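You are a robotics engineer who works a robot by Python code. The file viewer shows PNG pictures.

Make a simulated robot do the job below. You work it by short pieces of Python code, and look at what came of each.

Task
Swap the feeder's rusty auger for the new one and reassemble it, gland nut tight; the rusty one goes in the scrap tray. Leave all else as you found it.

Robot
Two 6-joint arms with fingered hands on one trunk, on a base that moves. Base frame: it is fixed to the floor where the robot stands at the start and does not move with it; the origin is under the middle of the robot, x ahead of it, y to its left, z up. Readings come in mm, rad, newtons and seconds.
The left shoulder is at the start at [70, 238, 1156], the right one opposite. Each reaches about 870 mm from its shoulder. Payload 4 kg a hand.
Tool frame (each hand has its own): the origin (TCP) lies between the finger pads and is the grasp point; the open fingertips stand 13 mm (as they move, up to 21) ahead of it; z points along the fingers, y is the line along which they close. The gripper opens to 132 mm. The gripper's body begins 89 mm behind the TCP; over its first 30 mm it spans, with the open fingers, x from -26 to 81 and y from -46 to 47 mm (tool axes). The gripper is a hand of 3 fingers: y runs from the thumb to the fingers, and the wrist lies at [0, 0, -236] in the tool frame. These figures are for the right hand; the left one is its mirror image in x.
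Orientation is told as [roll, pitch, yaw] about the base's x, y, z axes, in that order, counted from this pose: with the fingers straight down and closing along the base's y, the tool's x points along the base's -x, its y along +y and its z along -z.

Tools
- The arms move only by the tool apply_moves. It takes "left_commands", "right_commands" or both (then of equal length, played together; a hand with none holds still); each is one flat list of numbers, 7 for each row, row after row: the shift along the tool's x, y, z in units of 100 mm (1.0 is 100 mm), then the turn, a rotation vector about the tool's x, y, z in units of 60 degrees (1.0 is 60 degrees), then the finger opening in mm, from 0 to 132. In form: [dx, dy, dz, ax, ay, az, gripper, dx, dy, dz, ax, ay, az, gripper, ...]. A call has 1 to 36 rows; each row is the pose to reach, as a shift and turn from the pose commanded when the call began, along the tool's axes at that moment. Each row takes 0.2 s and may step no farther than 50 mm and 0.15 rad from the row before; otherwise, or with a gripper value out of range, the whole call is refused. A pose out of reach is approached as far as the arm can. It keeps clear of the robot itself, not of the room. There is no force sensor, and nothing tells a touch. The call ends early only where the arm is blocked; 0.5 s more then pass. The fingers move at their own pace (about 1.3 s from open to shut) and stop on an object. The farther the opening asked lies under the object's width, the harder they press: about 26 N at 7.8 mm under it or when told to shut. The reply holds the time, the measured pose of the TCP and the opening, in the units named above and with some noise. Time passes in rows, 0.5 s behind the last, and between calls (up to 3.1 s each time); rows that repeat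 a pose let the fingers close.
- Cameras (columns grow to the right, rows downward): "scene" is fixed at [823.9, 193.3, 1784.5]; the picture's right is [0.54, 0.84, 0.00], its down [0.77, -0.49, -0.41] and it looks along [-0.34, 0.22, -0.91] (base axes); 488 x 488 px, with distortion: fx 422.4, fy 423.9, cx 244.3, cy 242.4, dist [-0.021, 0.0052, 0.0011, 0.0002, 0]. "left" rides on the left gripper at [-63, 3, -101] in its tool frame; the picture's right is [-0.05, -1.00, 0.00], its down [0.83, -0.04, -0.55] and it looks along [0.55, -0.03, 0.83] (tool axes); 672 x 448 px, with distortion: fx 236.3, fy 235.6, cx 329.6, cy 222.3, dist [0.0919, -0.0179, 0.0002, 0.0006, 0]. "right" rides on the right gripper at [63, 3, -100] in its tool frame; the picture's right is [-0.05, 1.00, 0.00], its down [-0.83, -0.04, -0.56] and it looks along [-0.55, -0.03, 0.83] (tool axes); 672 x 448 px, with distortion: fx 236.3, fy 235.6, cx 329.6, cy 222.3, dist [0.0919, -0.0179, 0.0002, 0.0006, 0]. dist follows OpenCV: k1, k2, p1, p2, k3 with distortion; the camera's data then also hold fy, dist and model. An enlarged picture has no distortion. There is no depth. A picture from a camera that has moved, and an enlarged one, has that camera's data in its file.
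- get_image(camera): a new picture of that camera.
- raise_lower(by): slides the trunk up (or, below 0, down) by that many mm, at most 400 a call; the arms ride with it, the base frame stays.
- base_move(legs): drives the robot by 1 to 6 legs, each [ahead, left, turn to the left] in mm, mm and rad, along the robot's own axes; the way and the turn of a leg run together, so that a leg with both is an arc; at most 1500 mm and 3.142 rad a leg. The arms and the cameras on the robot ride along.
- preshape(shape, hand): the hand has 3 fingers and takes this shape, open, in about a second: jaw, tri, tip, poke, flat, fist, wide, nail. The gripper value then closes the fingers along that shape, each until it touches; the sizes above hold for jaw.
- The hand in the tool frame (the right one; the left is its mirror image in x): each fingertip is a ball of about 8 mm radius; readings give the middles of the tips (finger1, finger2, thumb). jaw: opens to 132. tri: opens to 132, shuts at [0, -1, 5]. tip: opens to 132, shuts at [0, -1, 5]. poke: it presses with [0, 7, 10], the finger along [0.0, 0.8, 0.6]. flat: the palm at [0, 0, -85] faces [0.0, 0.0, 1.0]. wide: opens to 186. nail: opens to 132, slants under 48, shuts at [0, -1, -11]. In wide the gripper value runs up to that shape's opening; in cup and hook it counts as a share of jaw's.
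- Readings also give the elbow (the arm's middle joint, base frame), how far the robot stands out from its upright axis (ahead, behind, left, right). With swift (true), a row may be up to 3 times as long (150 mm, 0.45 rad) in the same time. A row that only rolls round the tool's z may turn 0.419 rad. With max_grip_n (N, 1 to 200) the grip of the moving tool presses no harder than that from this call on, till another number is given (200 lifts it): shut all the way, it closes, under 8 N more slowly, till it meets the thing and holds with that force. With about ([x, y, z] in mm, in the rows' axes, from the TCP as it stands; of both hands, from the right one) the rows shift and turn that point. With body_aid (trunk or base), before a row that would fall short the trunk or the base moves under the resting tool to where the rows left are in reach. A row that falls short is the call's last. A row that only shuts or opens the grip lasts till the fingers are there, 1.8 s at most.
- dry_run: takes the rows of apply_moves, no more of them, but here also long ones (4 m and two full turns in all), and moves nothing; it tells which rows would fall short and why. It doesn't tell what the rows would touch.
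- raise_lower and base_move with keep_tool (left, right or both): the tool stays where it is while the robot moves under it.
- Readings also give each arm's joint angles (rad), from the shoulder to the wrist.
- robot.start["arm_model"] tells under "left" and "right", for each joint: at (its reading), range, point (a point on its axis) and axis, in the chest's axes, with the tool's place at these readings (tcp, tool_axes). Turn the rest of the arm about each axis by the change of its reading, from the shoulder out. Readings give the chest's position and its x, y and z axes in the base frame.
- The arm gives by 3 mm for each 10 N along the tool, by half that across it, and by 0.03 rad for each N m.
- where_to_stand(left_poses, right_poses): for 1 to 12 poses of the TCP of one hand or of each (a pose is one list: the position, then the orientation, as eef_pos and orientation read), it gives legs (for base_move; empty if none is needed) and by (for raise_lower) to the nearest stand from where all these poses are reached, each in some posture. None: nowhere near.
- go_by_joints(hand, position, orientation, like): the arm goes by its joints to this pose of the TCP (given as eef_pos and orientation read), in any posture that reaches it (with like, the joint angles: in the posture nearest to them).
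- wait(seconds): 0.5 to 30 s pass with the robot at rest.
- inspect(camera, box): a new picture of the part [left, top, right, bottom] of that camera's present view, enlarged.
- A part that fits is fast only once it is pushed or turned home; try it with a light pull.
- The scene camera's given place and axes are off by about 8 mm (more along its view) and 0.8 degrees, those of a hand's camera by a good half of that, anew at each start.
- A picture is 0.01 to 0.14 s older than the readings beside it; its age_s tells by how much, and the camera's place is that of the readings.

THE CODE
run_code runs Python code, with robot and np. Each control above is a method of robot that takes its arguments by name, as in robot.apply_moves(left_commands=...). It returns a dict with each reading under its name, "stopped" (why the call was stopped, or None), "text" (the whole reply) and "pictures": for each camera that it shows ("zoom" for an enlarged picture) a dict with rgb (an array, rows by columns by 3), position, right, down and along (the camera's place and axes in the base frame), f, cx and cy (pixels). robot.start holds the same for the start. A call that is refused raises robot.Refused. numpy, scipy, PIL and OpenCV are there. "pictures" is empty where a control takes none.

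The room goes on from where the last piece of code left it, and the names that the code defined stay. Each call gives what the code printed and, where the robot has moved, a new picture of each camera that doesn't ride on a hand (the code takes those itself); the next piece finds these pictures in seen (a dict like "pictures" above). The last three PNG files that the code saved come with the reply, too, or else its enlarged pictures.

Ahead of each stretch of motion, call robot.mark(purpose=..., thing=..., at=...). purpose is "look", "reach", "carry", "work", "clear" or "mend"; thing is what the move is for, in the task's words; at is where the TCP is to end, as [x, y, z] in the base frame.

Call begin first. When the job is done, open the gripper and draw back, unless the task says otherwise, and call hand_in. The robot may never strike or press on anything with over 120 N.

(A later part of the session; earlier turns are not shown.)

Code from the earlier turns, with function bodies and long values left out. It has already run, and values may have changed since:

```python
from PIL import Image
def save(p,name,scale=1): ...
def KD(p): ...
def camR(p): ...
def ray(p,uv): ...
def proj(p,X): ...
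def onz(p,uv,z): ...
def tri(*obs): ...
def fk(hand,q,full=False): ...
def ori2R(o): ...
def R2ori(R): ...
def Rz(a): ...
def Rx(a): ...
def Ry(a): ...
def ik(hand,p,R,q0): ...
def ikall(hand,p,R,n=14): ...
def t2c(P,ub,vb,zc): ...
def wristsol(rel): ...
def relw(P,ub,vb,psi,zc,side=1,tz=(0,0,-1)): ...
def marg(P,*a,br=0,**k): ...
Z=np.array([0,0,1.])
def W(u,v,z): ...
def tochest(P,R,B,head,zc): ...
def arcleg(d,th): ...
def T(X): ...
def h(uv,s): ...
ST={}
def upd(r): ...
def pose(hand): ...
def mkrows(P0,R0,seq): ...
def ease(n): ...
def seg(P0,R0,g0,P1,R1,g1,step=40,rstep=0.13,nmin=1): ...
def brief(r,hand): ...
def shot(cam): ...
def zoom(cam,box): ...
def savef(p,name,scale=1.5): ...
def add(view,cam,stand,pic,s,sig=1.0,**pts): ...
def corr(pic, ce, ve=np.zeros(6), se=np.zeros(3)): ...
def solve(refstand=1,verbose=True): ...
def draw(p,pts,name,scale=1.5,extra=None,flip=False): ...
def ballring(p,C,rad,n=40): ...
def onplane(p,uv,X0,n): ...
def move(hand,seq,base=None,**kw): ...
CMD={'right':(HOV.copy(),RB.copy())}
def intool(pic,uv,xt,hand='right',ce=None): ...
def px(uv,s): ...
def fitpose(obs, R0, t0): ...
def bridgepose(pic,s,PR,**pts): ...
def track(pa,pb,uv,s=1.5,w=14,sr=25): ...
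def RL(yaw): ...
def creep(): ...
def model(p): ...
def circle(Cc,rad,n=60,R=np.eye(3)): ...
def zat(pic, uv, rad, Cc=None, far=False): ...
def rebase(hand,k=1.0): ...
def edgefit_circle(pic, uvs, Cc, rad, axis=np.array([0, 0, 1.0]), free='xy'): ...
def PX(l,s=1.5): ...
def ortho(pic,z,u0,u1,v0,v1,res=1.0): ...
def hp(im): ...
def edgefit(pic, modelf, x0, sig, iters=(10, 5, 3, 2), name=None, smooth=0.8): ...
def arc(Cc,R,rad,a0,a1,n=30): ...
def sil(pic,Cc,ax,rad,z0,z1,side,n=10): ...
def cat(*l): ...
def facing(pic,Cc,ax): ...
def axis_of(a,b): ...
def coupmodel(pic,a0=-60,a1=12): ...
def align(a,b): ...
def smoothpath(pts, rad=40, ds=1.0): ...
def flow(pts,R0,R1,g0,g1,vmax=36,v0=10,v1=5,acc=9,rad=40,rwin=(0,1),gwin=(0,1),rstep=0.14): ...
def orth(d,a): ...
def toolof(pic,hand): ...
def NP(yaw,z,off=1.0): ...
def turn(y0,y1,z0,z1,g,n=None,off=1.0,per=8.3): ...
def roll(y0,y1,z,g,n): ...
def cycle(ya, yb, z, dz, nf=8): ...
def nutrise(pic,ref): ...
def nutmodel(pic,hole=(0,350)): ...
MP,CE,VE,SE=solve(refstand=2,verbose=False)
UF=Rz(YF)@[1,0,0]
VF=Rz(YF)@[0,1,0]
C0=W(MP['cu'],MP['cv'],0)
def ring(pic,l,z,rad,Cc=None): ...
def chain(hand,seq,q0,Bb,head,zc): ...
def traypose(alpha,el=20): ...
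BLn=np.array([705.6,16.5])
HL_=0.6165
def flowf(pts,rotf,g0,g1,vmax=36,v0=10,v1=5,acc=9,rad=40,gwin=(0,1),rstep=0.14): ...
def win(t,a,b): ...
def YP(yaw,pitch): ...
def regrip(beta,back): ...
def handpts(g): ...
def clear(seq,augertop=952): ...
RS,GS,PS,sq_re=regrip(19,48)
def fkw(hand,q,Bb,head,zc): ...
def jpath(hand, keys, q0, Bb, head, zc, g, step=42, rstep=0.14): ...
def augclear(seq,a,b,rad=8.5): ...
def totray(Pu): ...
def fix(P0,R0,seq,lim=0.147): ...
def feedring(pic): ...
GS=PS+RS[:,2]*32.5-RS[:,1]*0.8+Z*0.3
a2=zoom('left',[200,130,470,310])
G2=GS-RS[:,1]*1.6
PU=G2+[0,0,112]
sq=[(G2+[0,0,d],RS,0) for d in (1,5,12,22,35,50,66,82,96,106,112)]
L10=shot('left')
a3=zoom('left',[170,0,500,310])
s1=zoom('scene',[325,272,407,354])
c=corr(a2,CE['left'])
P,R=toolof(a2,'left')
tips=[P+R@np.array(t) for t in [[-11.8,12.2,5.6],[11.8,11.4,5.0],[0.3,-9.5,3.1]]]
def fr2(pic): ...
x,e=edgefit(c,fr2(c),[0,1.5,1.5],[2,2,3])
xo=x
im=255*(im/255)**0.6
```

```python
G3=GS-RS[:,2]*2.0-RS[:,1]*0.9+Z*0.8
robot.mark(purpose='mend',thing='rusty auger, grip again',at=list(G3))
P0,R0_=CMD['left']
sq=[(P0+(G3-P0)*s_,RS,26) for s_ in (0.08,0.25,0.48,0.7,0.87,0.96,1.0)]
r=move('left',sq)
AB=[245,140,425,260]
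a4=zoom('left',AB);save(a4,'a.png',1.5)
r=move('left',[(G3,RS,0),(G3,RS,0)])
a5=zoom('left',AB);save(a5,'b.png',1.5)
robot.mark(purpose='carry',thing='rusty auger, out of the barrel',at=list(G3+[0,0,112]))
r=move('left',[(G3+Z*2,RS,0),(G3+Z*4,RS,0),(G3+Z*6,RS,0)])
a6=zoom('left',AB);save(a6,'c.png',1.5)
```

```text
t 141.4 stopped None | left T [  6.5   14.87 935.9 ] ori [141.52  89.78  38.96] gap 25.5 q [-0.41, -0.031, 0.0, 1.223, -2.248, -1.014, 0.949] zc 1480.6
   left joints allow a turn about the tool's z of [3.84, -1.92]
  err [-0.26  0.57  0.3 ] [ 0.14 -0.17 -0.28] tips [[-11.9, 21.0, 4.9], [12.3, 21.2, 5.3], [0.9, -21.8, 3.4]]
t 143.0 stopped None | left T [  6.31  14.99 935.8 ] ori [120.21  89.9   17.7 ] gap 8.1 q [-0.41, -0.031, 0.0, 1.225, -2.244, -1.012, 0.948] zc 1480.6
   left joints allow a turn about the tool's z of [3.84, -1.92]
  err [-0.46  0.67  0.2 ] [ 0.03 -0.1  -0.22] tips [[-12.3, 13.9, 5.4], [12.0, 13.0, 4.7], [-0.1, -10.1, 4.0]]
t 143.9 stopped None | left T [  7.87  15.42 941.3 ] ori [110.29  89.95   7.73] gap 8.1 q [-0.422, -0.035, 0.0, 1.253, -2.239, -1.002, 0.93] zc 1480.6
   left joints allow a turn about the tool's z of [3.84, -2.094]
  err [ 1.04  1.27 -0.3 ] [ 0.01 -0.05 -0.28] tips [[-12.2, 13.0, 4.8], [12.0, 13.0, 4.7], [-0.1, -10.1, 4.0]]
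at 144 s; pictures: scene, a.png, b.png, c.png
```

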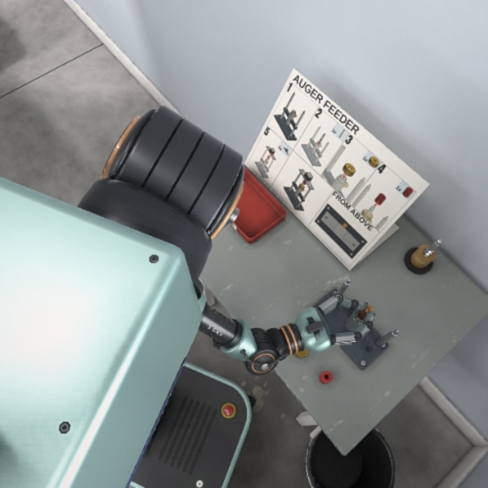

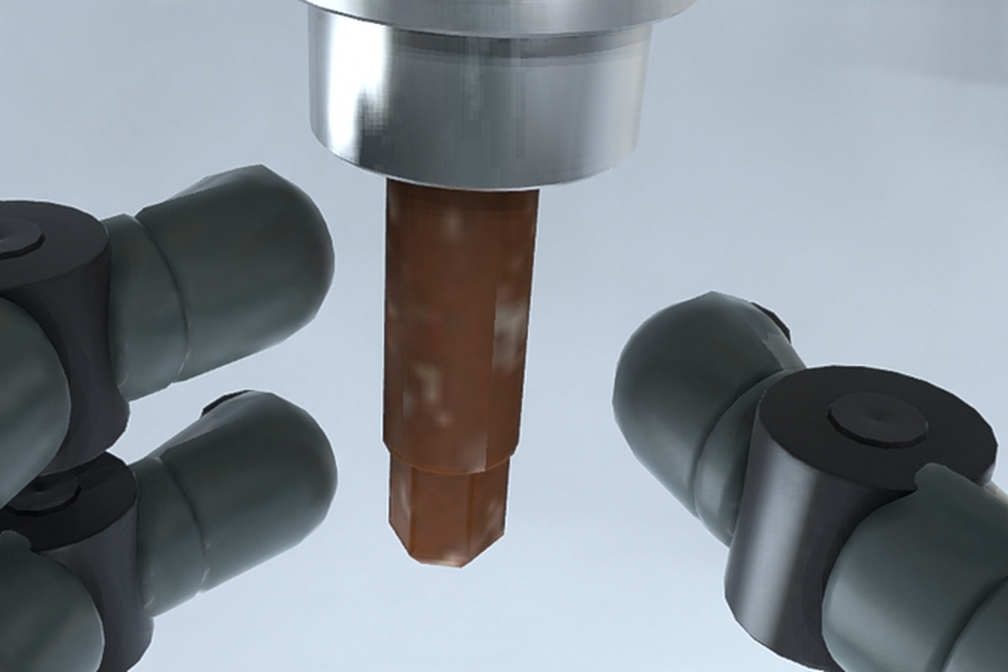

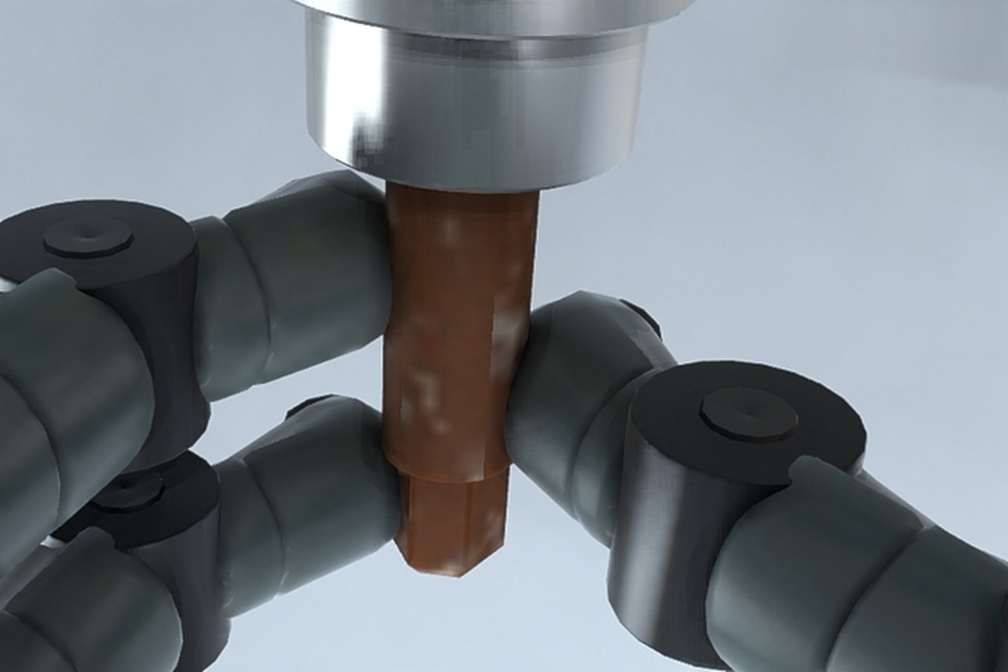

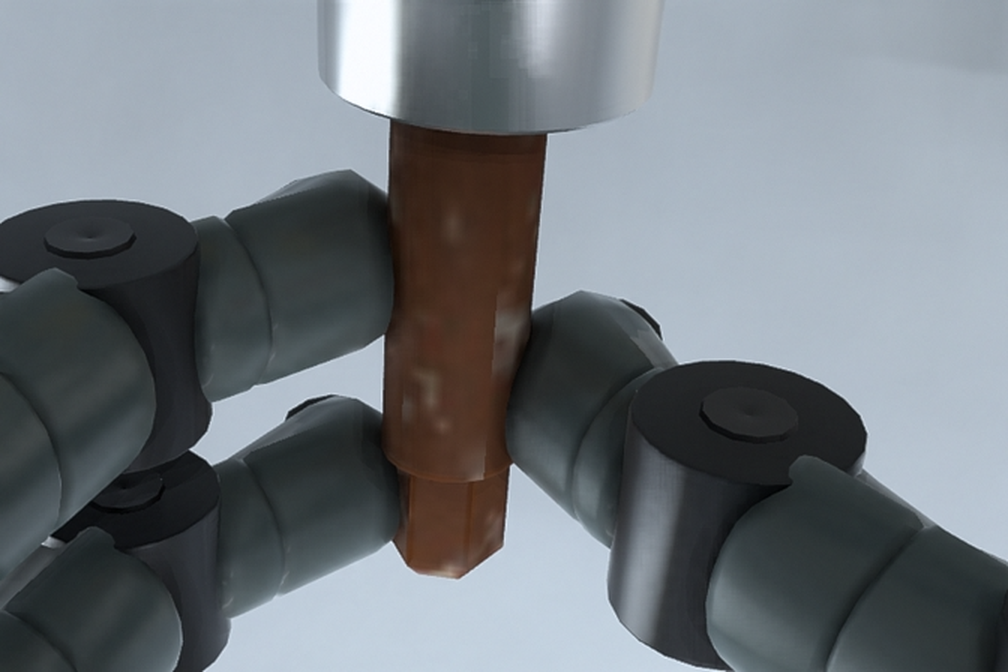

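```python
G4=G3-RS[:,1]*0.6
r=move('left',[(G4+Z*d,RS,0) for d in (9,14,21,28,33,35)])
a7=zoom('left',AB);save(a7,'c.png',1.5)
save(zoom('left',[200,40,470,260]),'b.png',1.5)
print([ (track(a6,a7,uv,w=16,sr=30)[0]*1.5).round(1) for uv in [(445,475),(440,560),(430,390)]])
```

```text
t 145.4 stopped None | left T [  5.69  15.76 970.2 ] ori [100.32  89.9   -2.12] gap 8.1 q [-0.497, -0.035, 0.0, 1.421, -2.19, -0.944, 0.843] zc 1480.6
   left joints allow a turn about the tool's z of [3.84, -2.094]
  err [-0.58  1.24 -0.4 ] [-0.   -0.1  -0.16] tips [[-11.6, 13.4, 4.9], [12.0, 13.0, 4.7], [-0.1, -10.1, 4.0]]
[array([0.2, 1. ]), array([1.4, 0.5]), array([-0. ,  1.2])]
at 145 s; pictures: scene, c.png, b.png
```

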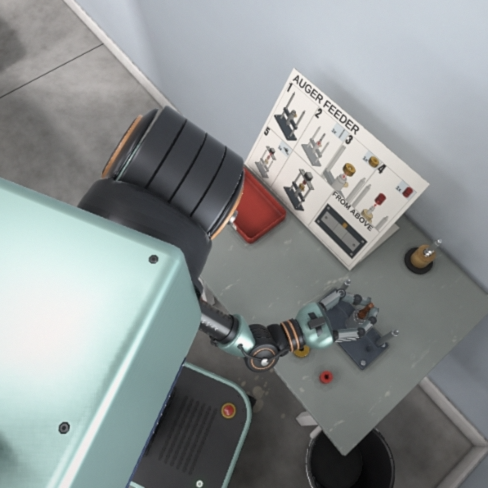

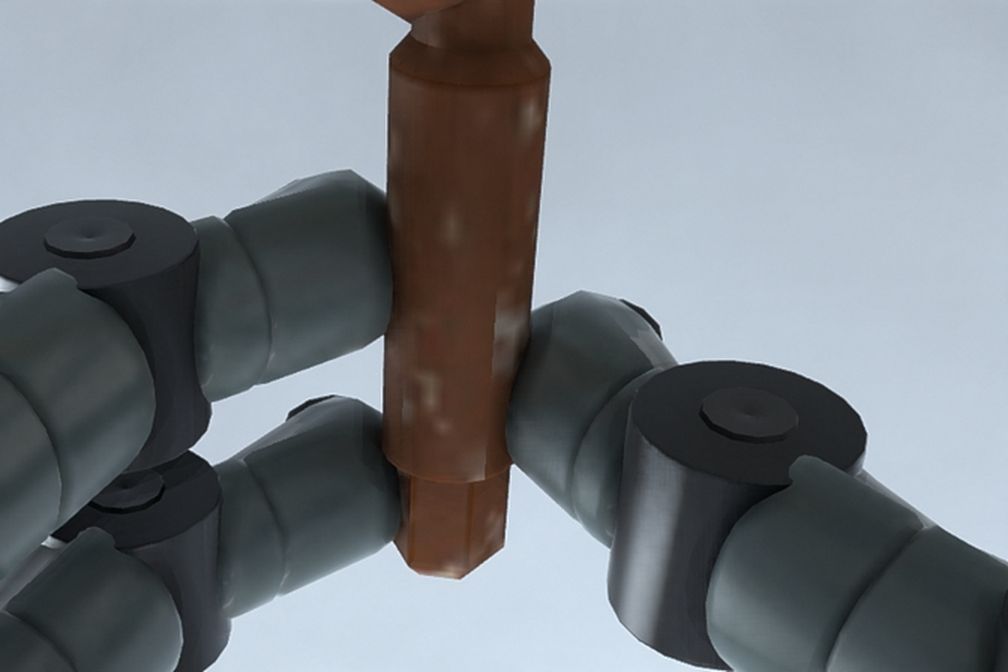

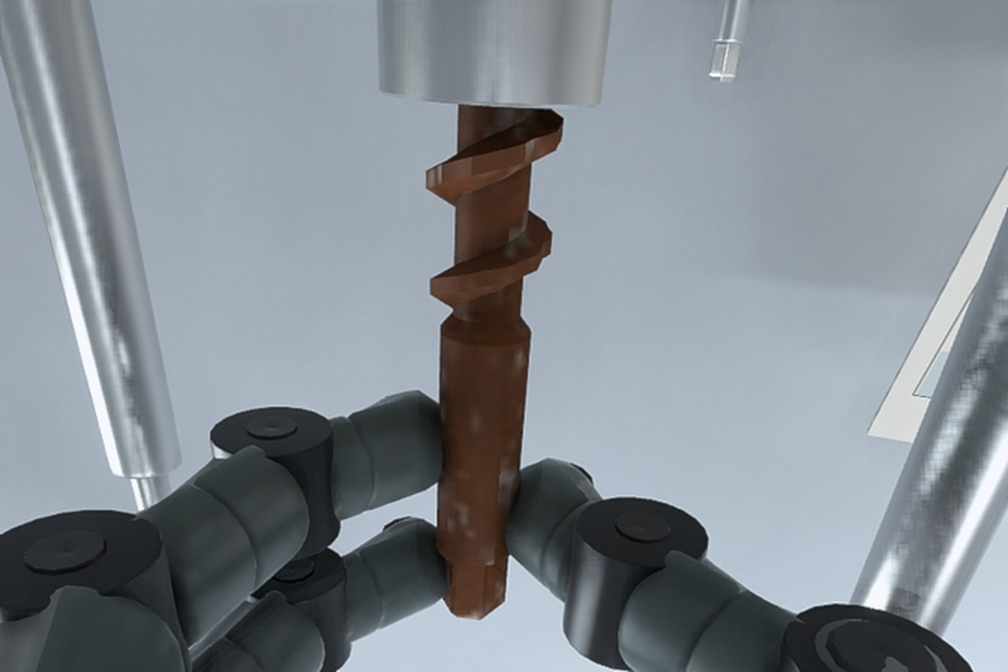

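```python
r=move('left',[(G4+Z*d,RS,0) for d in (39,46,55,65,75,85,95,104,110,112)])
a8=zoom('left',AB)
print([ (track(a6,a8,uv,w=16,sr=30)[0]*1.5).round(1) for uv in [(445,475),(440,560),(430,390)]])
a9=zoom('left',[170,0,500,260]);save(a9,'b.png',1.5)
s1=zoom('scene',[325,272,407,354]);save(s1,'a.png',2)
```

```text
t 147.7 stopped None | left T [   6.12   13.3  1046.8 ] ori [ 89.55  89.9  -12.78] gap 8.1 q [-0.639, -0.054, 0.0, 1.782, -2.059, -0.822, 0.607] zc 1480.6
   left joints allow a turn about the tool's z of [3.491, -2.269]
  err [ 0.12 -1.16 -0.8 ] [-0.02 -0.1  -0.05] tips [[-11.6, 13.4, 4.9], [12.5, 13.1, 4.7], [-0.1, -10.1, 4.0]]
[array([1.4, 0.6]), array([2.6, 1.3]), array([1.7, 1.5])]
at 148 s; pictures: scene, b.png, a.png
```

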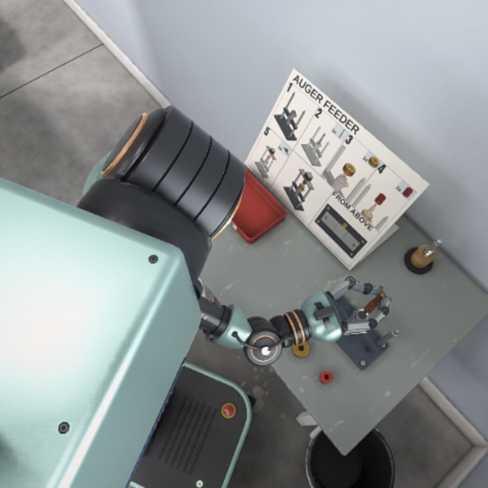

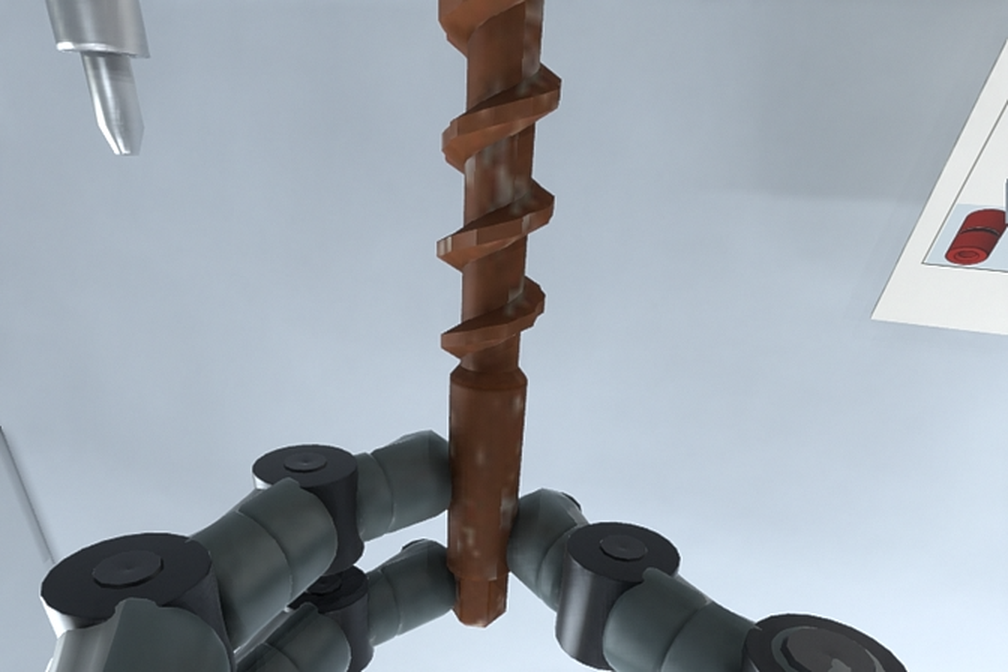

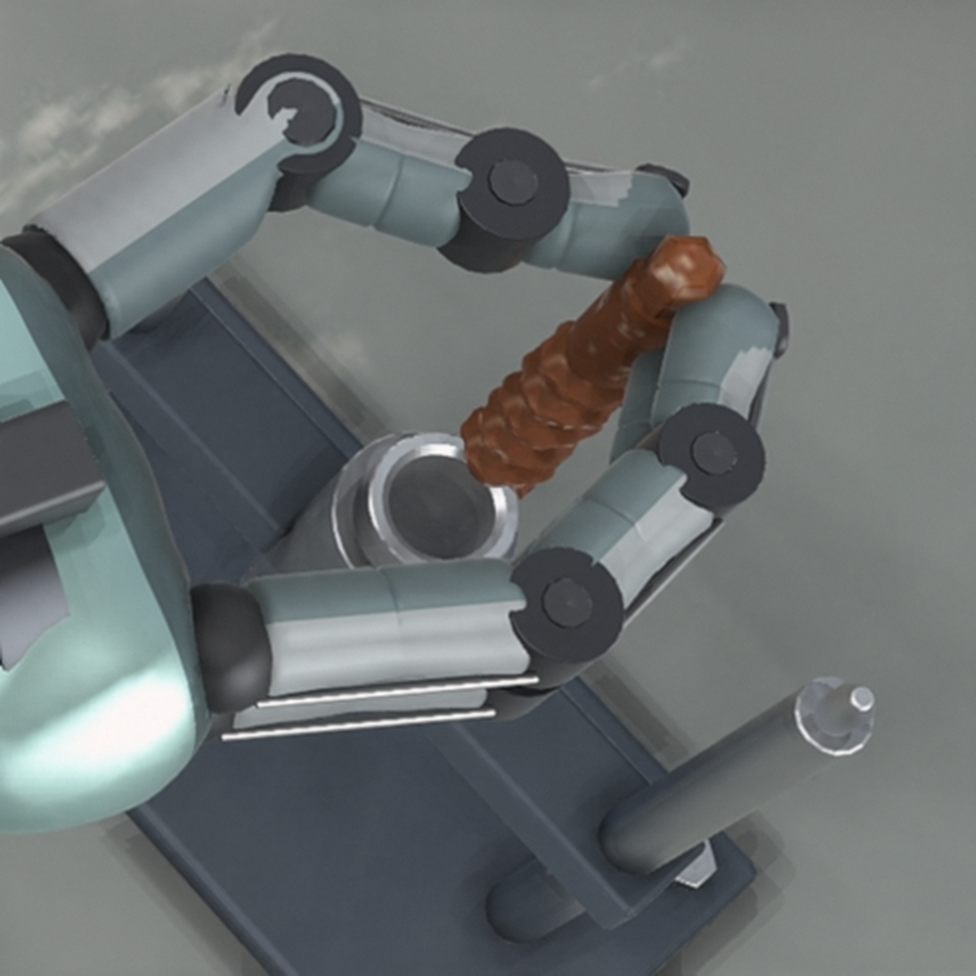

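```python
PU=CMD['left'][0];PT=W(-365,38,799);qU=np.array(ST['left_joint angles'])
sq_tr=jpath('left',[(PU,RS,qU),(W(-32,-14,1040),YP(161,58),None),(W(-175,-25,905),YP(148,14),np.array([-1,0.9,0,2.05,0.3,-0.85,-0.3])),(W(-345,30,845),YP(105,0),np.array([-1,1,0,1.4,1.3,-0.45,-2.2])),(PT,YP(100,0),None)],qU,BLn,HL_,1480,0)
sq_tr=fix(PU,RS,sq_tr);print(len(sq_tr))
ch=chain('left',sq_tr,qU,BLn,HL_,1480)
for (p,R,g),q in zip(sq_tr,ch): print(T(p).round(),'tip',T(p+R@[-104,0,4.5]).round(),q)
print(robot.dry_run(left_commands=mkrows(PU,RS,sq_tr))['text'],clear(sq_tr,None),augclear(sq_tr,[18,0,4.5],[-106,0,4.5]))
```

```text
27
[   1.   17. 1052.] tip [  1.  20. 948.] [-0.64 -0.05  1.81 -1.99 -0.82  0.53  0.  ]
[ -12.   23. 1062.] tip [-17.  20. 958.] [-0.67 -0.05  1.91 -1.81 -0.82  0.33  0.  ]
[ -25.   23. 1072.] tip [-38.   8. 970.] [-0.72 -0.04  2.07 -1.52 -0.82  0.03  0.  ]
[ -29.   14. 1071.] tip [-46. -13. 972.] [-0.77 -0.02  2.18 -1.26 -0.81 -0.21  0.  ]
[ -30.   -1. 1057.] tip [-48. -40. 962.] [-0.81  0.    2.24 -1.04 -0.81 -0.33  0.  ]
[ -33.  -19. 1033.] tip [-49. -71. 944.] [-0.84  0.03  2.25 -0.87 -0.81 -0.36  0.  ]
[ -41.  -35. 1006.] tip [-57. -98. 924.] [-0.87  0.1   2.24 -0.69 -0.8  -0.37  0.  ]
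[-56. -45. 979.] tip [ -79. -116.  906.] [-0.91  0.25  2.22 -0.5  -0.8  -0.37  0.  ]
[-78. -47. 956.] tip [-112. -121.  891.] [-0.95  0.43  2.18 -0.33 -0.79 -0.38  0.  ]
[-105.  -41.  938.] tip [-149. -116.  882.] [-0.98  0.61  2.14 -0.16 -0.78 -0.38  0.  ]
[-137.  -29.  923.] tip [-190. -107.  878.] [-1.01  0.8   2.09  0.03 -0.77 -0.38  0.  ]
[-169.  -23.  908.] tip [-223. -107.  876.] [-1.03  0.92  2.03  0.23 -0.76 -0.39  0.  ]
[-196.  -34.  892.] tip [-246. -123.  872.] [-1.04  0.94  1.96  0.44 -0.73 -0.47  0.  ]
[-219.  -39.  877.] tip [-278. -124.  867.] [-1.04  0.96  1.86  0.67 -0.66 -0.76  0.  ]
[-235.  -33.  869.] tip [-305. -110.  860.] [-1.04  0.98  1.78  0.82 -0.6  -1.03  0.  ]
[-252.  -23.  861.] tip [-332.  -89.  852.] [-1.04  0.98  1.71  0.94 -0.55 -1.29  0.  ]
[-273.   -8.  855.] tip [-361.  -63.  845.] [-1.04  0.99  1.63  1.04 -0.51 -1.54  0.  ]
[-296.    6.  850.] tip [-390.  -39.  841.] [-1.04  0.99  1.57  1.11 -0.49 -1.74  0.  ]
[-317.   17.  847.] tip [-415.  -19.  840.] [-1.05  0.99  1.51  1.16 -0.47 -1.9   0.  ]
[-337.   27.  845.] tip [-437.   -3.  840.] [-1.05  0.99  1.46  1.2  -0.47 -2.01  0.  ]
[-355.   35.  843.] tip [-456.   11.  840.] [-1.04  0.99  1.41  1.23 -0.47 -2.11  0.  ]
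[-365.   42.  833.] tip [-467.   21.  830.] [-0.98  0.94  1.33  1.25 -0.49 -2.24  0.  ]
[-367.   44.  821.] tip [-469.   23.  818.] [-0.92  0.9   1.27  1.27 -0.51 -2.33  0.  ]
[-366.   42.  812.] tip [-468.   22.  808.] [-0.88  0.86  1.23  1.28 -0.52 -2.4   0.  ]
[-365.   41.  806.] tip [-468.   21.  802.] [-0.85  0.84  1.2   1.29 -0.53 -2.44  0.  ]
[-365.   39.  802.] tip [-467.   20.  797.] [-0.83  0.83  1.18  1.29 -0.54 -2.47  0.  ]
[-365.   38.  799.] tip [-467.   19.  794.] [-0.82  0.82  1.16  1.3  -0.54 -2.49  0.  ]
every row is in reach
left fingertips at the last pose, as now bent (base frame): [[396.0, 498.0, 793.0], [418.0, 506.0, 794.0], [400.0, 525.0, 794.0]] {'postL': 31.4, 'postR': 61.4, 'barrel': 86.9, 'nut': 140.4, 'coup': 178.0} {'postL': 5.7, 'postR': 58.6, 'barrel': 23.9}
at 148 s; pictures: scene
```

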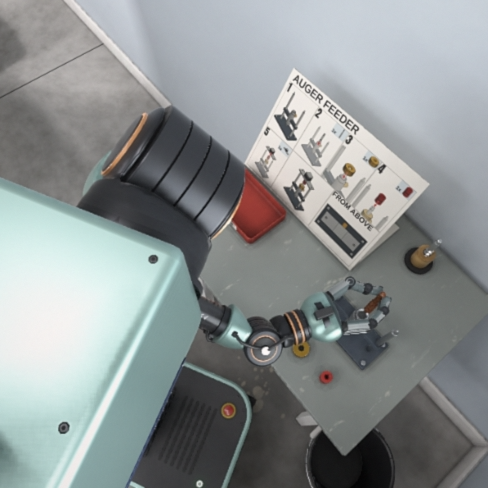

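```python
sq_tr=jpath('left',[(PU,RS,qU),(W(-15,-10,1040),YP(161,54),None),(W(-175,-25,905),YP(148,14),np.array([-1,0.9,0,2.05,0.3,-0.85,-0.3])),(W(-345,30,845),YP(105,0),np.array([-1,1,0,1.4,1.3,-0.45,-2.2])),(PT+Z*10,YP(100,0),None)],qU,BLn,HL_,1480,0)
sq_tr=fix(PU,RS,sq_tr);print(len(sq_tr))
txt=robot.dry_run(left_commands=mkrows(PU,RS,sq_tr))['text'];ac=augclear(sq_tr,[18,0,4.5],[-106,0,4.5])
print(txt,clear(sq_tr,None),ac)
if txt.startswith('every') and min(ac.values())>14:
    robot.mark(purpose='carry',thing='rusty auger, into the scrap tray',at=list(PT))
    r=move('left',sq_tr)
    L11=shot('left');save(L11,'a.png',1.5);s2=zoom('scene',[195,155,295,255]);save(s2,'b.png',1.5)
```

```text
27
every row is in reach
left fingertips at the last pose, as now bent (base frame): [[396.0, 498.0, 803.0], [418.0, 506.0, 804.0], [400.0, 525.0, 804.0]] {'postL': 33.2, 'postR': 60.8, 'barrel': 79.6, 'nut': 140.6, 'coup': 174.8} {'postL': 5.3, 'postR': 56.7, 'barrel': 25.3}
at 148 s; pictures: scene
```

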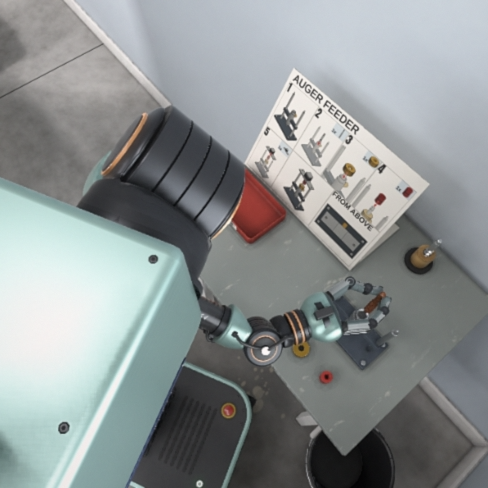

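```python
sq_tr=jpath('left',[(PU,RS,qU),(W(-4,4,1045),YP(161,78),None),(W(-14,-8,1040),YP(161,64),None),(W(-30,-22,1025),YP(160,50),None),(W(-175,-25,905),YP(148,14),np.array([-1,0.9,0,2.05,0.3,-0.85,-0.3])),(W(-345,30,845),YP(105,0),np.array([-1,1,0,1.4,1.3,-0.45,-2.2])),(PT+Z*10,YP(100,0),None)],qU,BLn,HL_,1480,0)
sq_tr=fix(PU,RS,sq_tr);print(len(sq_tr),[T(p).round().tolist() for p,_,_ in sq_tr[:10]])
txt=robot.dry_run(left_commands=mkrows(PU,RS,sq_tr))['text'];ac=augclear(sq_tr,[18,0,4.5],[-106,0,4.5])
print(txt,clear(sq_tr,None),ac)
if txt.startswith('every') and min(ac.values())>14:
    robot.mark(purpose='carry',thing='rusty auger, into the scrap tray',at=list(PT))
    r=move('left',sq_tr)
    L11=shot('left');save(L11,'a.png',1.5);s2=zoom('scene',[195,155,295,255]);save(s2,'b.png',1.5)
```

```text
25 [[3.0, 8.0, 1044.0], [-8.0, 4.0, 1046.0], [-14.0, -2.0, 1043.0], [-17.0, -11.0, 1039.0], [-30.0, -17.0, 1032.0], [-31.0, -30.0, 1010.0], [-46.0, -38.0, 984.0], [-73.0, -40.0, 959.0], [-108.0, -35.0, 938.0], [-144.0, -27.0, 921.0]]
every row is in reach
left fingertips at the last pose, as now bent (base frame): [[396.0, 498.0, 803.0], [418.0, 506.0, 804.0], [400.0, 525.0, 804.0]] {'postL': 29.8, 'postR': 59.0, 'barrel': 81.3, 'nut': 143.6, 'coup': 179.2} {'postL': 28.1, 'postR': 58.9, 'barrel': 19.8}
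t 153.5 stopped None | left T [-364.6    39.19  808.2 ] ori [  -0.11    0.29 -163.18] gap 0.0 q [-0.878, 0.852, 0.0, 1.216, 1.316, -0.515, -2.45] zc 1479.8
   left joints allow a turn about the tool's z of [0.524, -5.411]
  err [ 0.26  1.22 -0.8 ] [ 0.19 -0.24  0.1 ] tips [[-11.4, 3.5, 2.9], [12.2, 2.2, 2.7], [-0.3, 0.7, 0.7]]
at 154 s; pictures: scene, a.png, b.png
```

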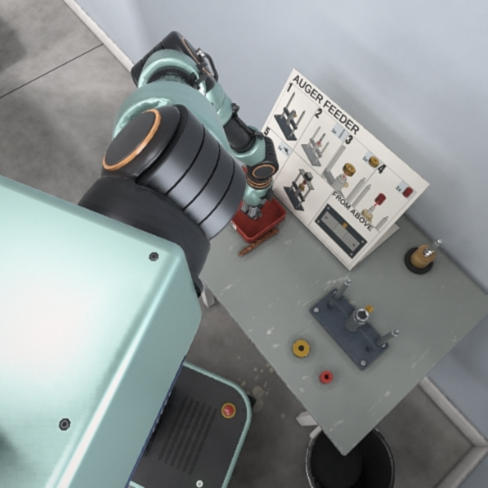

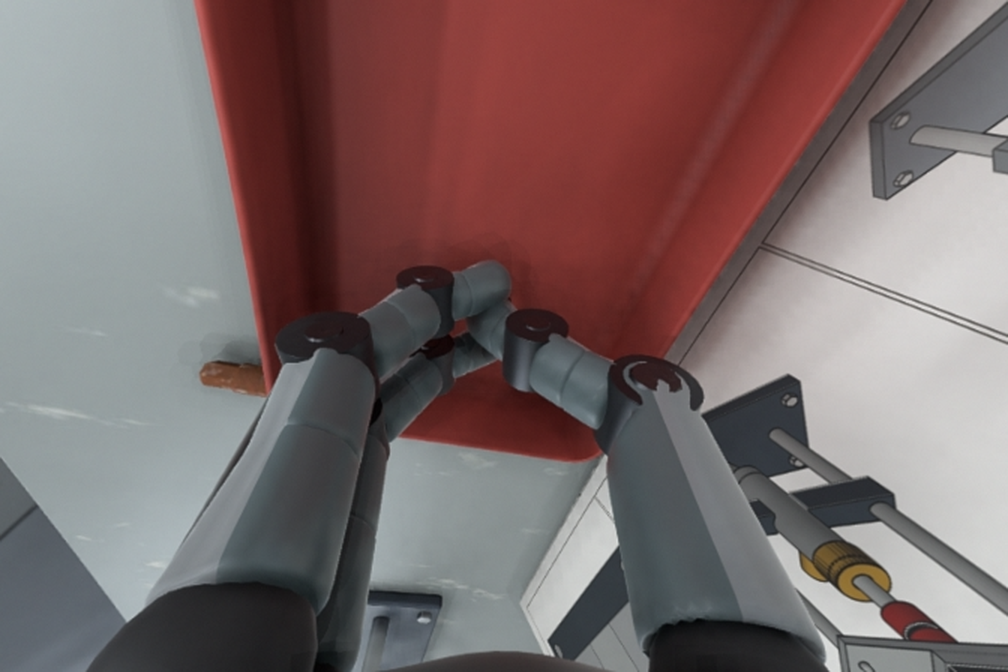

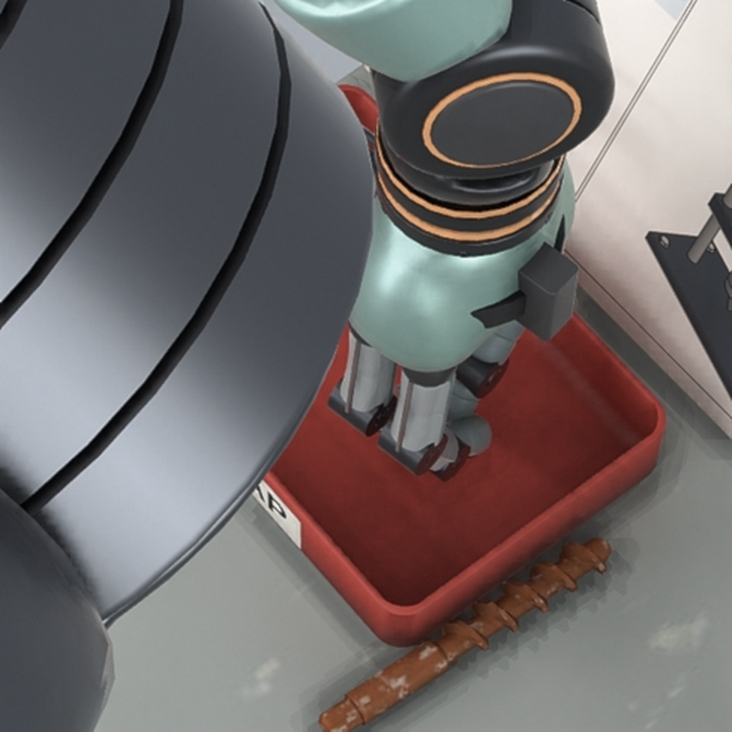

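```python
s3=zoom('scene',[215,200,297,282]);save(s3,'a.png',2)
c=corr(s2,CE['scene'])
for n,uv,z in [('hex end',(324,724),787),('shoulder',(352,706),787),('shaft end',(441,650),788),('tip',(608,548),789),('tray FR rim',(400,612),813),('tray BR rim',(663,415),813),('wall foot',(470,605),781),('wall foot2',(630,490),781)]:
    print(n,T(onz(c,px(uv,1.5),z)))
c=corr(L11,CE['left']);print('hex end',T(onz(c,px((201,374),1.5),787)),T(onz(c,px((262,381),1.5),787)))
for uv in [(195,0),(262,370),(410,438),(575,462),(900,0)]: print('rim',T(onz(c,px(uv,1.5),813)))
_=creep()
```

```text
hex end [-303.57  -69.67  787.  ]
shoulder [-302.79  -57.62  787.  ]
shaft end [-299.58  -19.51  788.  ]
tip [-292.79   53.09  789.  ]
tray FR rim [-311.83  -29.17  813.  ]
tray BR rim [-313.34   94.16  813.  ]
wall foot [-309.      2.12  781.  ]
wall foot2 [-308.17   77.87  781.  ]
hex end [-297.41  -71.66  787.  ] [-298.25  -48.7   787.  ]
rim [-423.55  -32.39  813.  ]
rim [-330.69  -32.69  813.  ]
rim [-305.76   18.62  813.  ]
rim [-306.01   88.54  813.  ]
rim [-453.74   96.02  813.  ]
bridge [[0.3, -0.9], [0.3, 0.9], [-0.0, -0.2], [0.1, 0.0], [-0.9, 0.3]] 34.3
at 154 s; pictures: a.png
```

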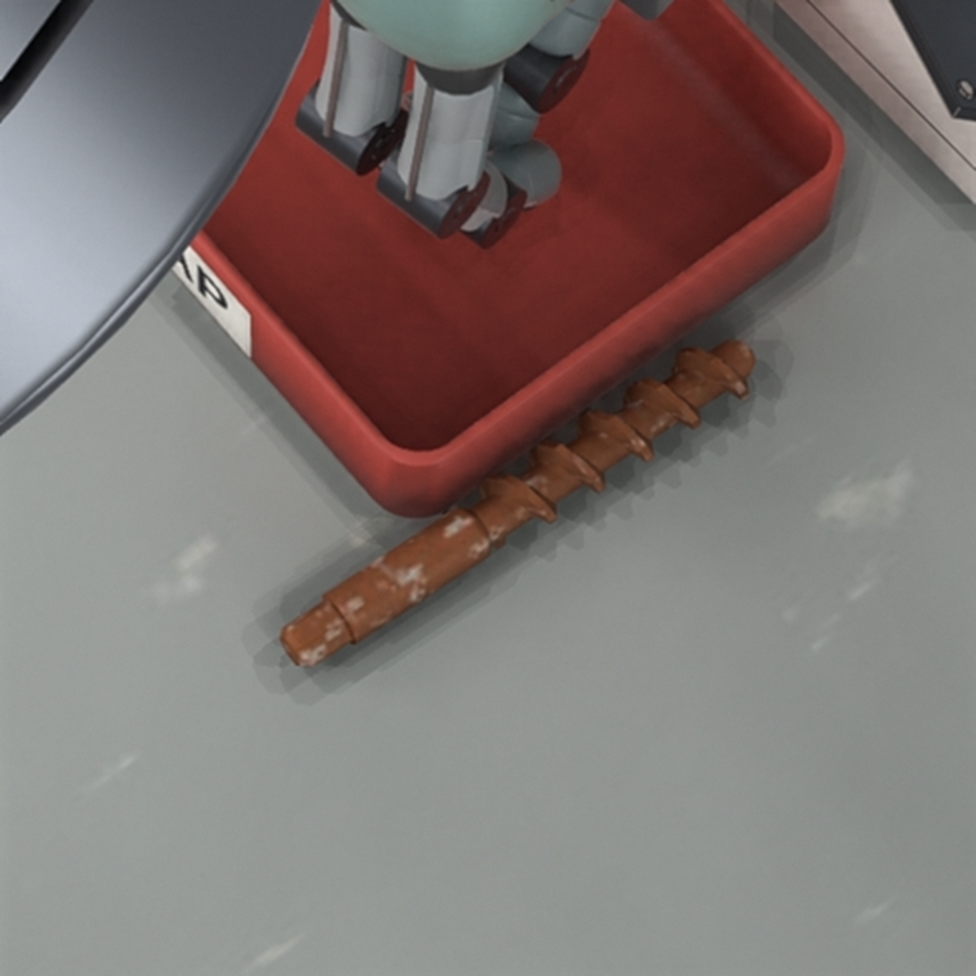

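```python
P0,R0_=CMD['left']
A=W(-298.5,-47,835)
robot.mark(purpose='mend',thing='rusty auger, fallen beside the tray',at=list(W(-298.5,-47,794)))
sq=flowf([P0,P0+Z*45,A+Z*18,A],lambda t:YP(100+75*win(t,0.15,0.95),0),10,28,rad=[30,15],v1=6,gwin=(0.3,0.7));sq=fix(P0,R0_,sq)
txt=robot.dry_run(left_commands=mkrows(P0,R0_,sq+[(A-Z*40,YP(175,0),28),(A-Z*40-VF*38,YP(175,0),28)]))['text'];print(len(sq),txt)
if txt.startswith('every'):
    r=move('left',sq)
    L12=shot('left');save(L12,'a.png',1.5);b0=zoom('left',[200,120,470,330]);save(b0,'b.png',1.5)
```

```text
13 every row is in reach
left fingertips at the last pose, as now bent (base frame): [[486.0, 388.0, 791.0], [486.0, 412.0, 791.0], [484.0, 400.0, 793.0]]
t 156.7 stopped None | left T [-298.98  -46.76  832.5 ] ori [ -0.06   0.06 -88.52] gap 28.1 q [-1.038, 0.82, 0.0, 1.658, 0.717, -0.595, -0.471] zc 1479.8
   left joints allow a turn about the tool's z of [2.443, -3.491]
  err [-0.5   0.18 -2.5 ] [ 0.06  0.06 -0.24] tips [[-12.6, 22.1, 5.0], [11.2, 23.1, 5.1], [0.3, -23.0, 3.7]]
at 157 s; pictures: scene, a.png, b.png
```

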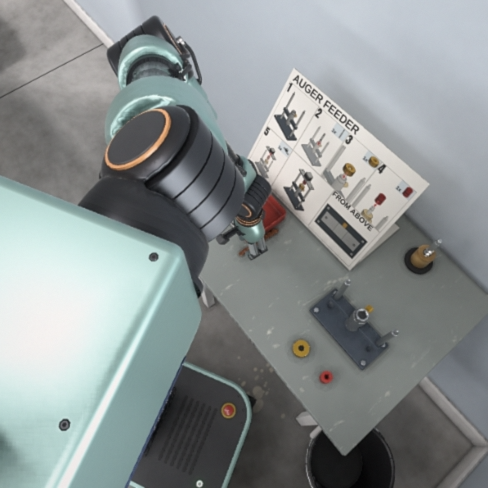

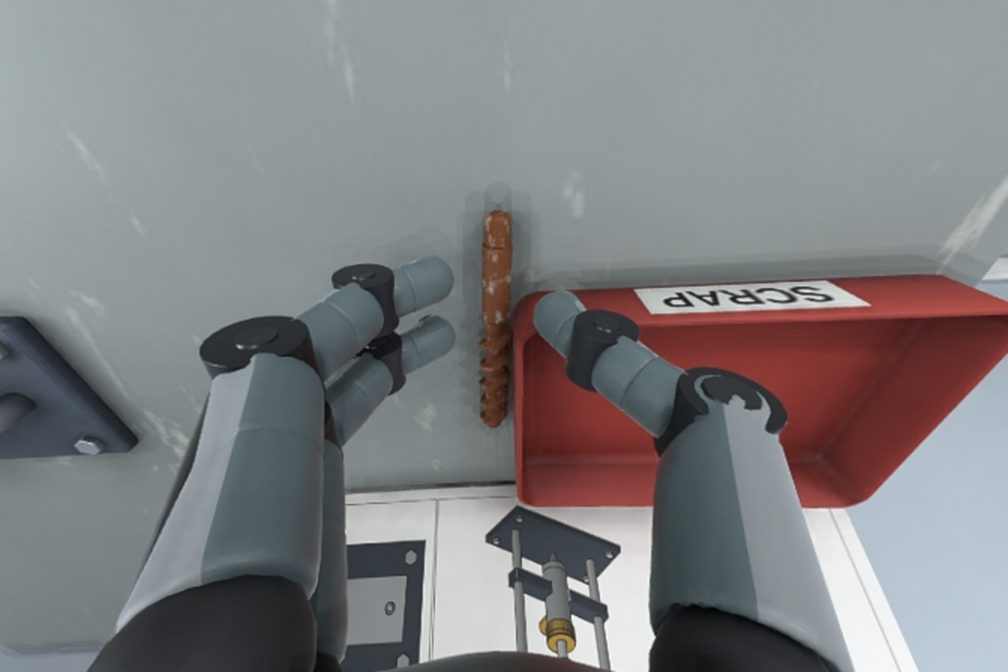

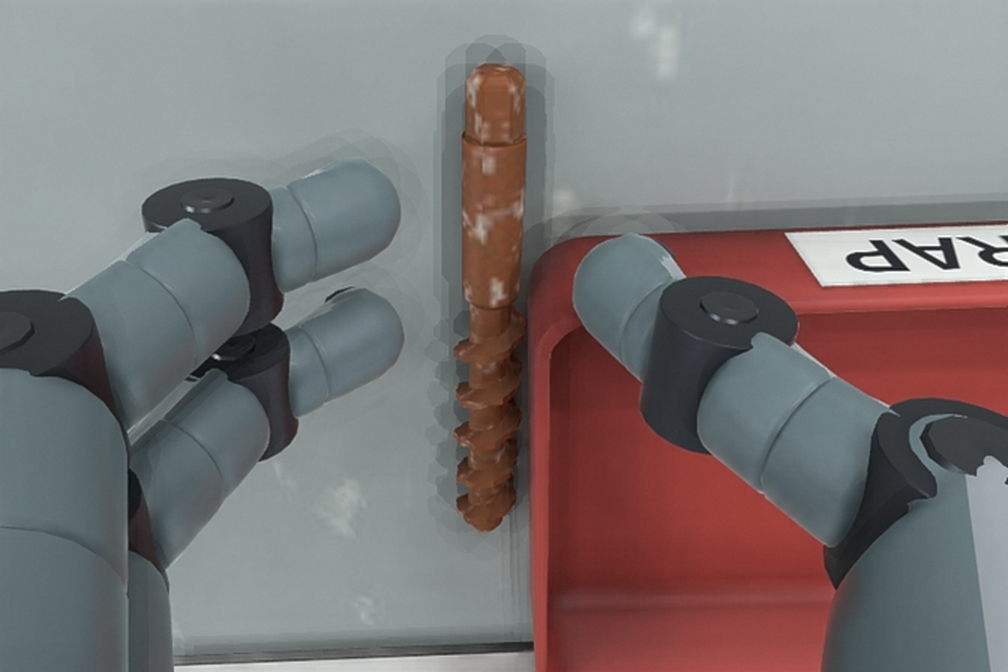

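```python
c=corr(b0,CE['left']);P,R=toolof(b0,'left')
for n,uv,z in [('shoulder L',(461,143),788),('shoulder R',(527,143),788),('shaft end L',(464,299),788.5),('shaft end R',(520,299),788.5),('tip',(484,522),789),('hex end',(496,66),788),('foot',(640,233),781),('foot',(1000,222),781),('rim outer',(820,296),813),('rim outer',(1000,290),813),('rim in',(820,313),813)]:
    X=onz(c,px(uv,1.5),z);print(n,T(X),R.T@(X-P))
print(T(P))
```

```text
shoulder L [-293.56  -58.75  788.  ] [-9.18  5.59 44.14]
shoulder R [-306.55  -58.26  788.  ] [-9.79 -7.4  44.16]
shaft end L [-292.28  -22.89  788.5 ] [26.66  3.83 43.8 ]
shaft end R [-304.74  -22.39  788.5 ] [26.1  -8.63 43.82]
tip [-294.02   49.12  789.  ] [98.27 -4.   43.63]
hex end [-300.87  -73.37  788.  ] [-24.37  -0.46  44.08]
foot [-331.84  -33.9   781.  ] [ 12.31 -34.64  51.32]
foot [-411.3   -33.52  781.  ] [   5.96 -113.85   51.45]
rim outer [-359.48  -36.18  813.  ] [  7.84 -62.06  19.35]
rim outer [-392.6   -36.17  813.  ] [  5.05 -95.06  19.41]
rim in [-360.27  -32.39  813.  ] [ 11.55 -63.16  19.37]
[-298.28  -49.33  832.19]
at 157 s; pictures: none, as the robot has not moved
```

```python
Pm=0.5*(P+pose('left')[0]);CMD['left']=(CMD['left'][0]+0.85*(Pm-CMD['left'][0]),CMD['left'][1])
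RG=YP(177.5,0);G=W(-300.2,-51.5,794.3);ax=RG[:,0]
robot.mark(purpose='mend',thing='rusty auger, slide it clear of the tray',at=list(G-ax*38))
sq=flow([CMD['left'][0],G],CMD['left'][1],RG,28,24,vmax=16,v1=3)+[(G,RG,0),(G,RG,0)]
r=move('left',sq,max_grip_n=12)
b1=zoom('left',[200,120,470,330]);save(b1,'a.png',1.5)
G2=G-ax*39+UF*3+Z*0.5
if ST['left_finger_gap']>5:
    r=move('left',flow([G,G2],RG,RG,0,0,vmax=14,v0=4,v1=4))
    b2=zoom('left',[200,120,470,330]);save(b2,'b.png',1.5)
```

```text
t 159.2 stopped None | left T [-300.39  -50.43  795.7 ] ori [ -0.17   0.06 -86.12] gap 7.5 q [-0.902, 0.681, 0.0, 1.497, 0.744, -0.613, -0.63] zc 1479.8
   left joints allow a turn about the tool's z of [2.269, -3.491]
  err [-0.31  1.04  1.4 ] [ 0.05  0.18 -0.33] tips [[-11.7, 12.5, 5.1], [11.7, 13.3, 4.6], [0.7, -11.7, 3.7]]
t 160.6 stopped None | left T [-299.2  -89.1  795.3] ori [ -0.17   0.06 -86.12] gap 7.5 q [-0.951, 0.609, 0.0, 1.573, 0.606, -0.621, -0.548] zc 1479.8
   left joints allow a turn about the tool's z of [2.443, -3.491]
  err [-0.66  1.29  0.5 ] [ 0.05  0.18 -0.33] tips [[-11.7, 12.5, 5.1], [11.4, 12.1, 5.9], [0.7, -11.7, 3.7]]
at 161 s; pictures: scene, a.png, b.png
```

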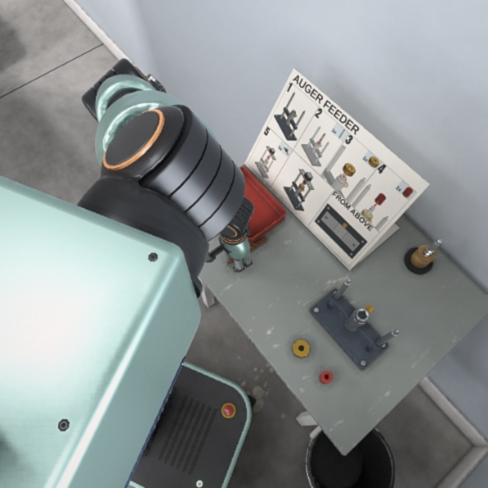

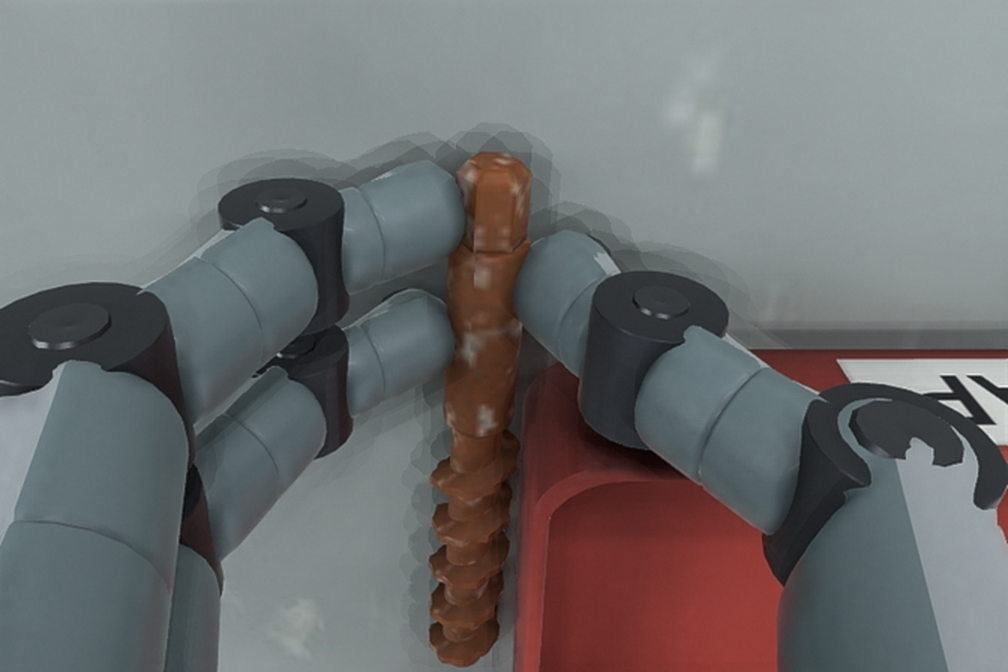

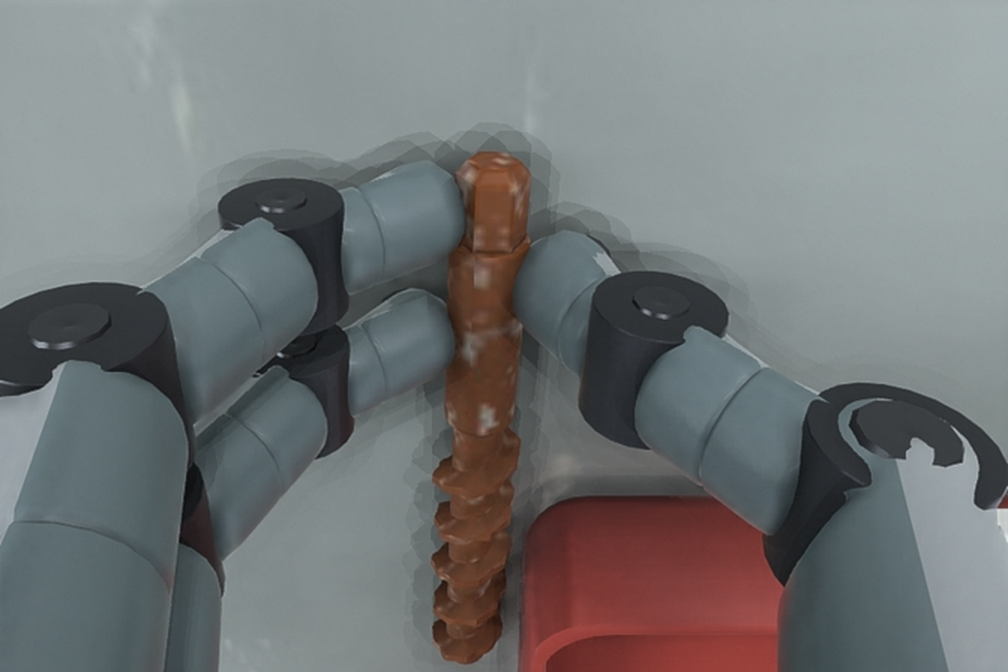

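```python
G3=G2+ax*37.5-Z*0.8
robot.mark(purpose='mend',thing='rusty auger, grip at its middle',at=list(G3))
sq=[(G2,RG,18),(G2+Z*1.5,RG,29)]+[(G2+(G3-G2)*s_+Z*1.5*(s_<0.95),RG,29) for s_ in (0.15,0.45,0.75,0.93,1.0)]
r=move('left',sq)
b3=zoom('left',[200,80,470,300]);save(b3,'a.png',1.5)
```

```text
t 163.1 stopped None | left T [-297.95  -52.01  795.3 ] ori [ -0.06   0.06 -86.12] gap 26.6 q [-0.901, 0.675, 0.0, 1.504, 0.731, -0.62, -0.621] zc 1479.8
   left joints allow a turn about the tool's z of [2.269, -3.491]
  err [-0.8   0.89  1.3 ] [ 0.05  0.06 -0.33] tips [[-11.9, 23.8, 5.9], [11.9, 22.1, 6.0], [0.6, -23.1, 4.5]]
at 163 s; pictures: scene, a.png
```

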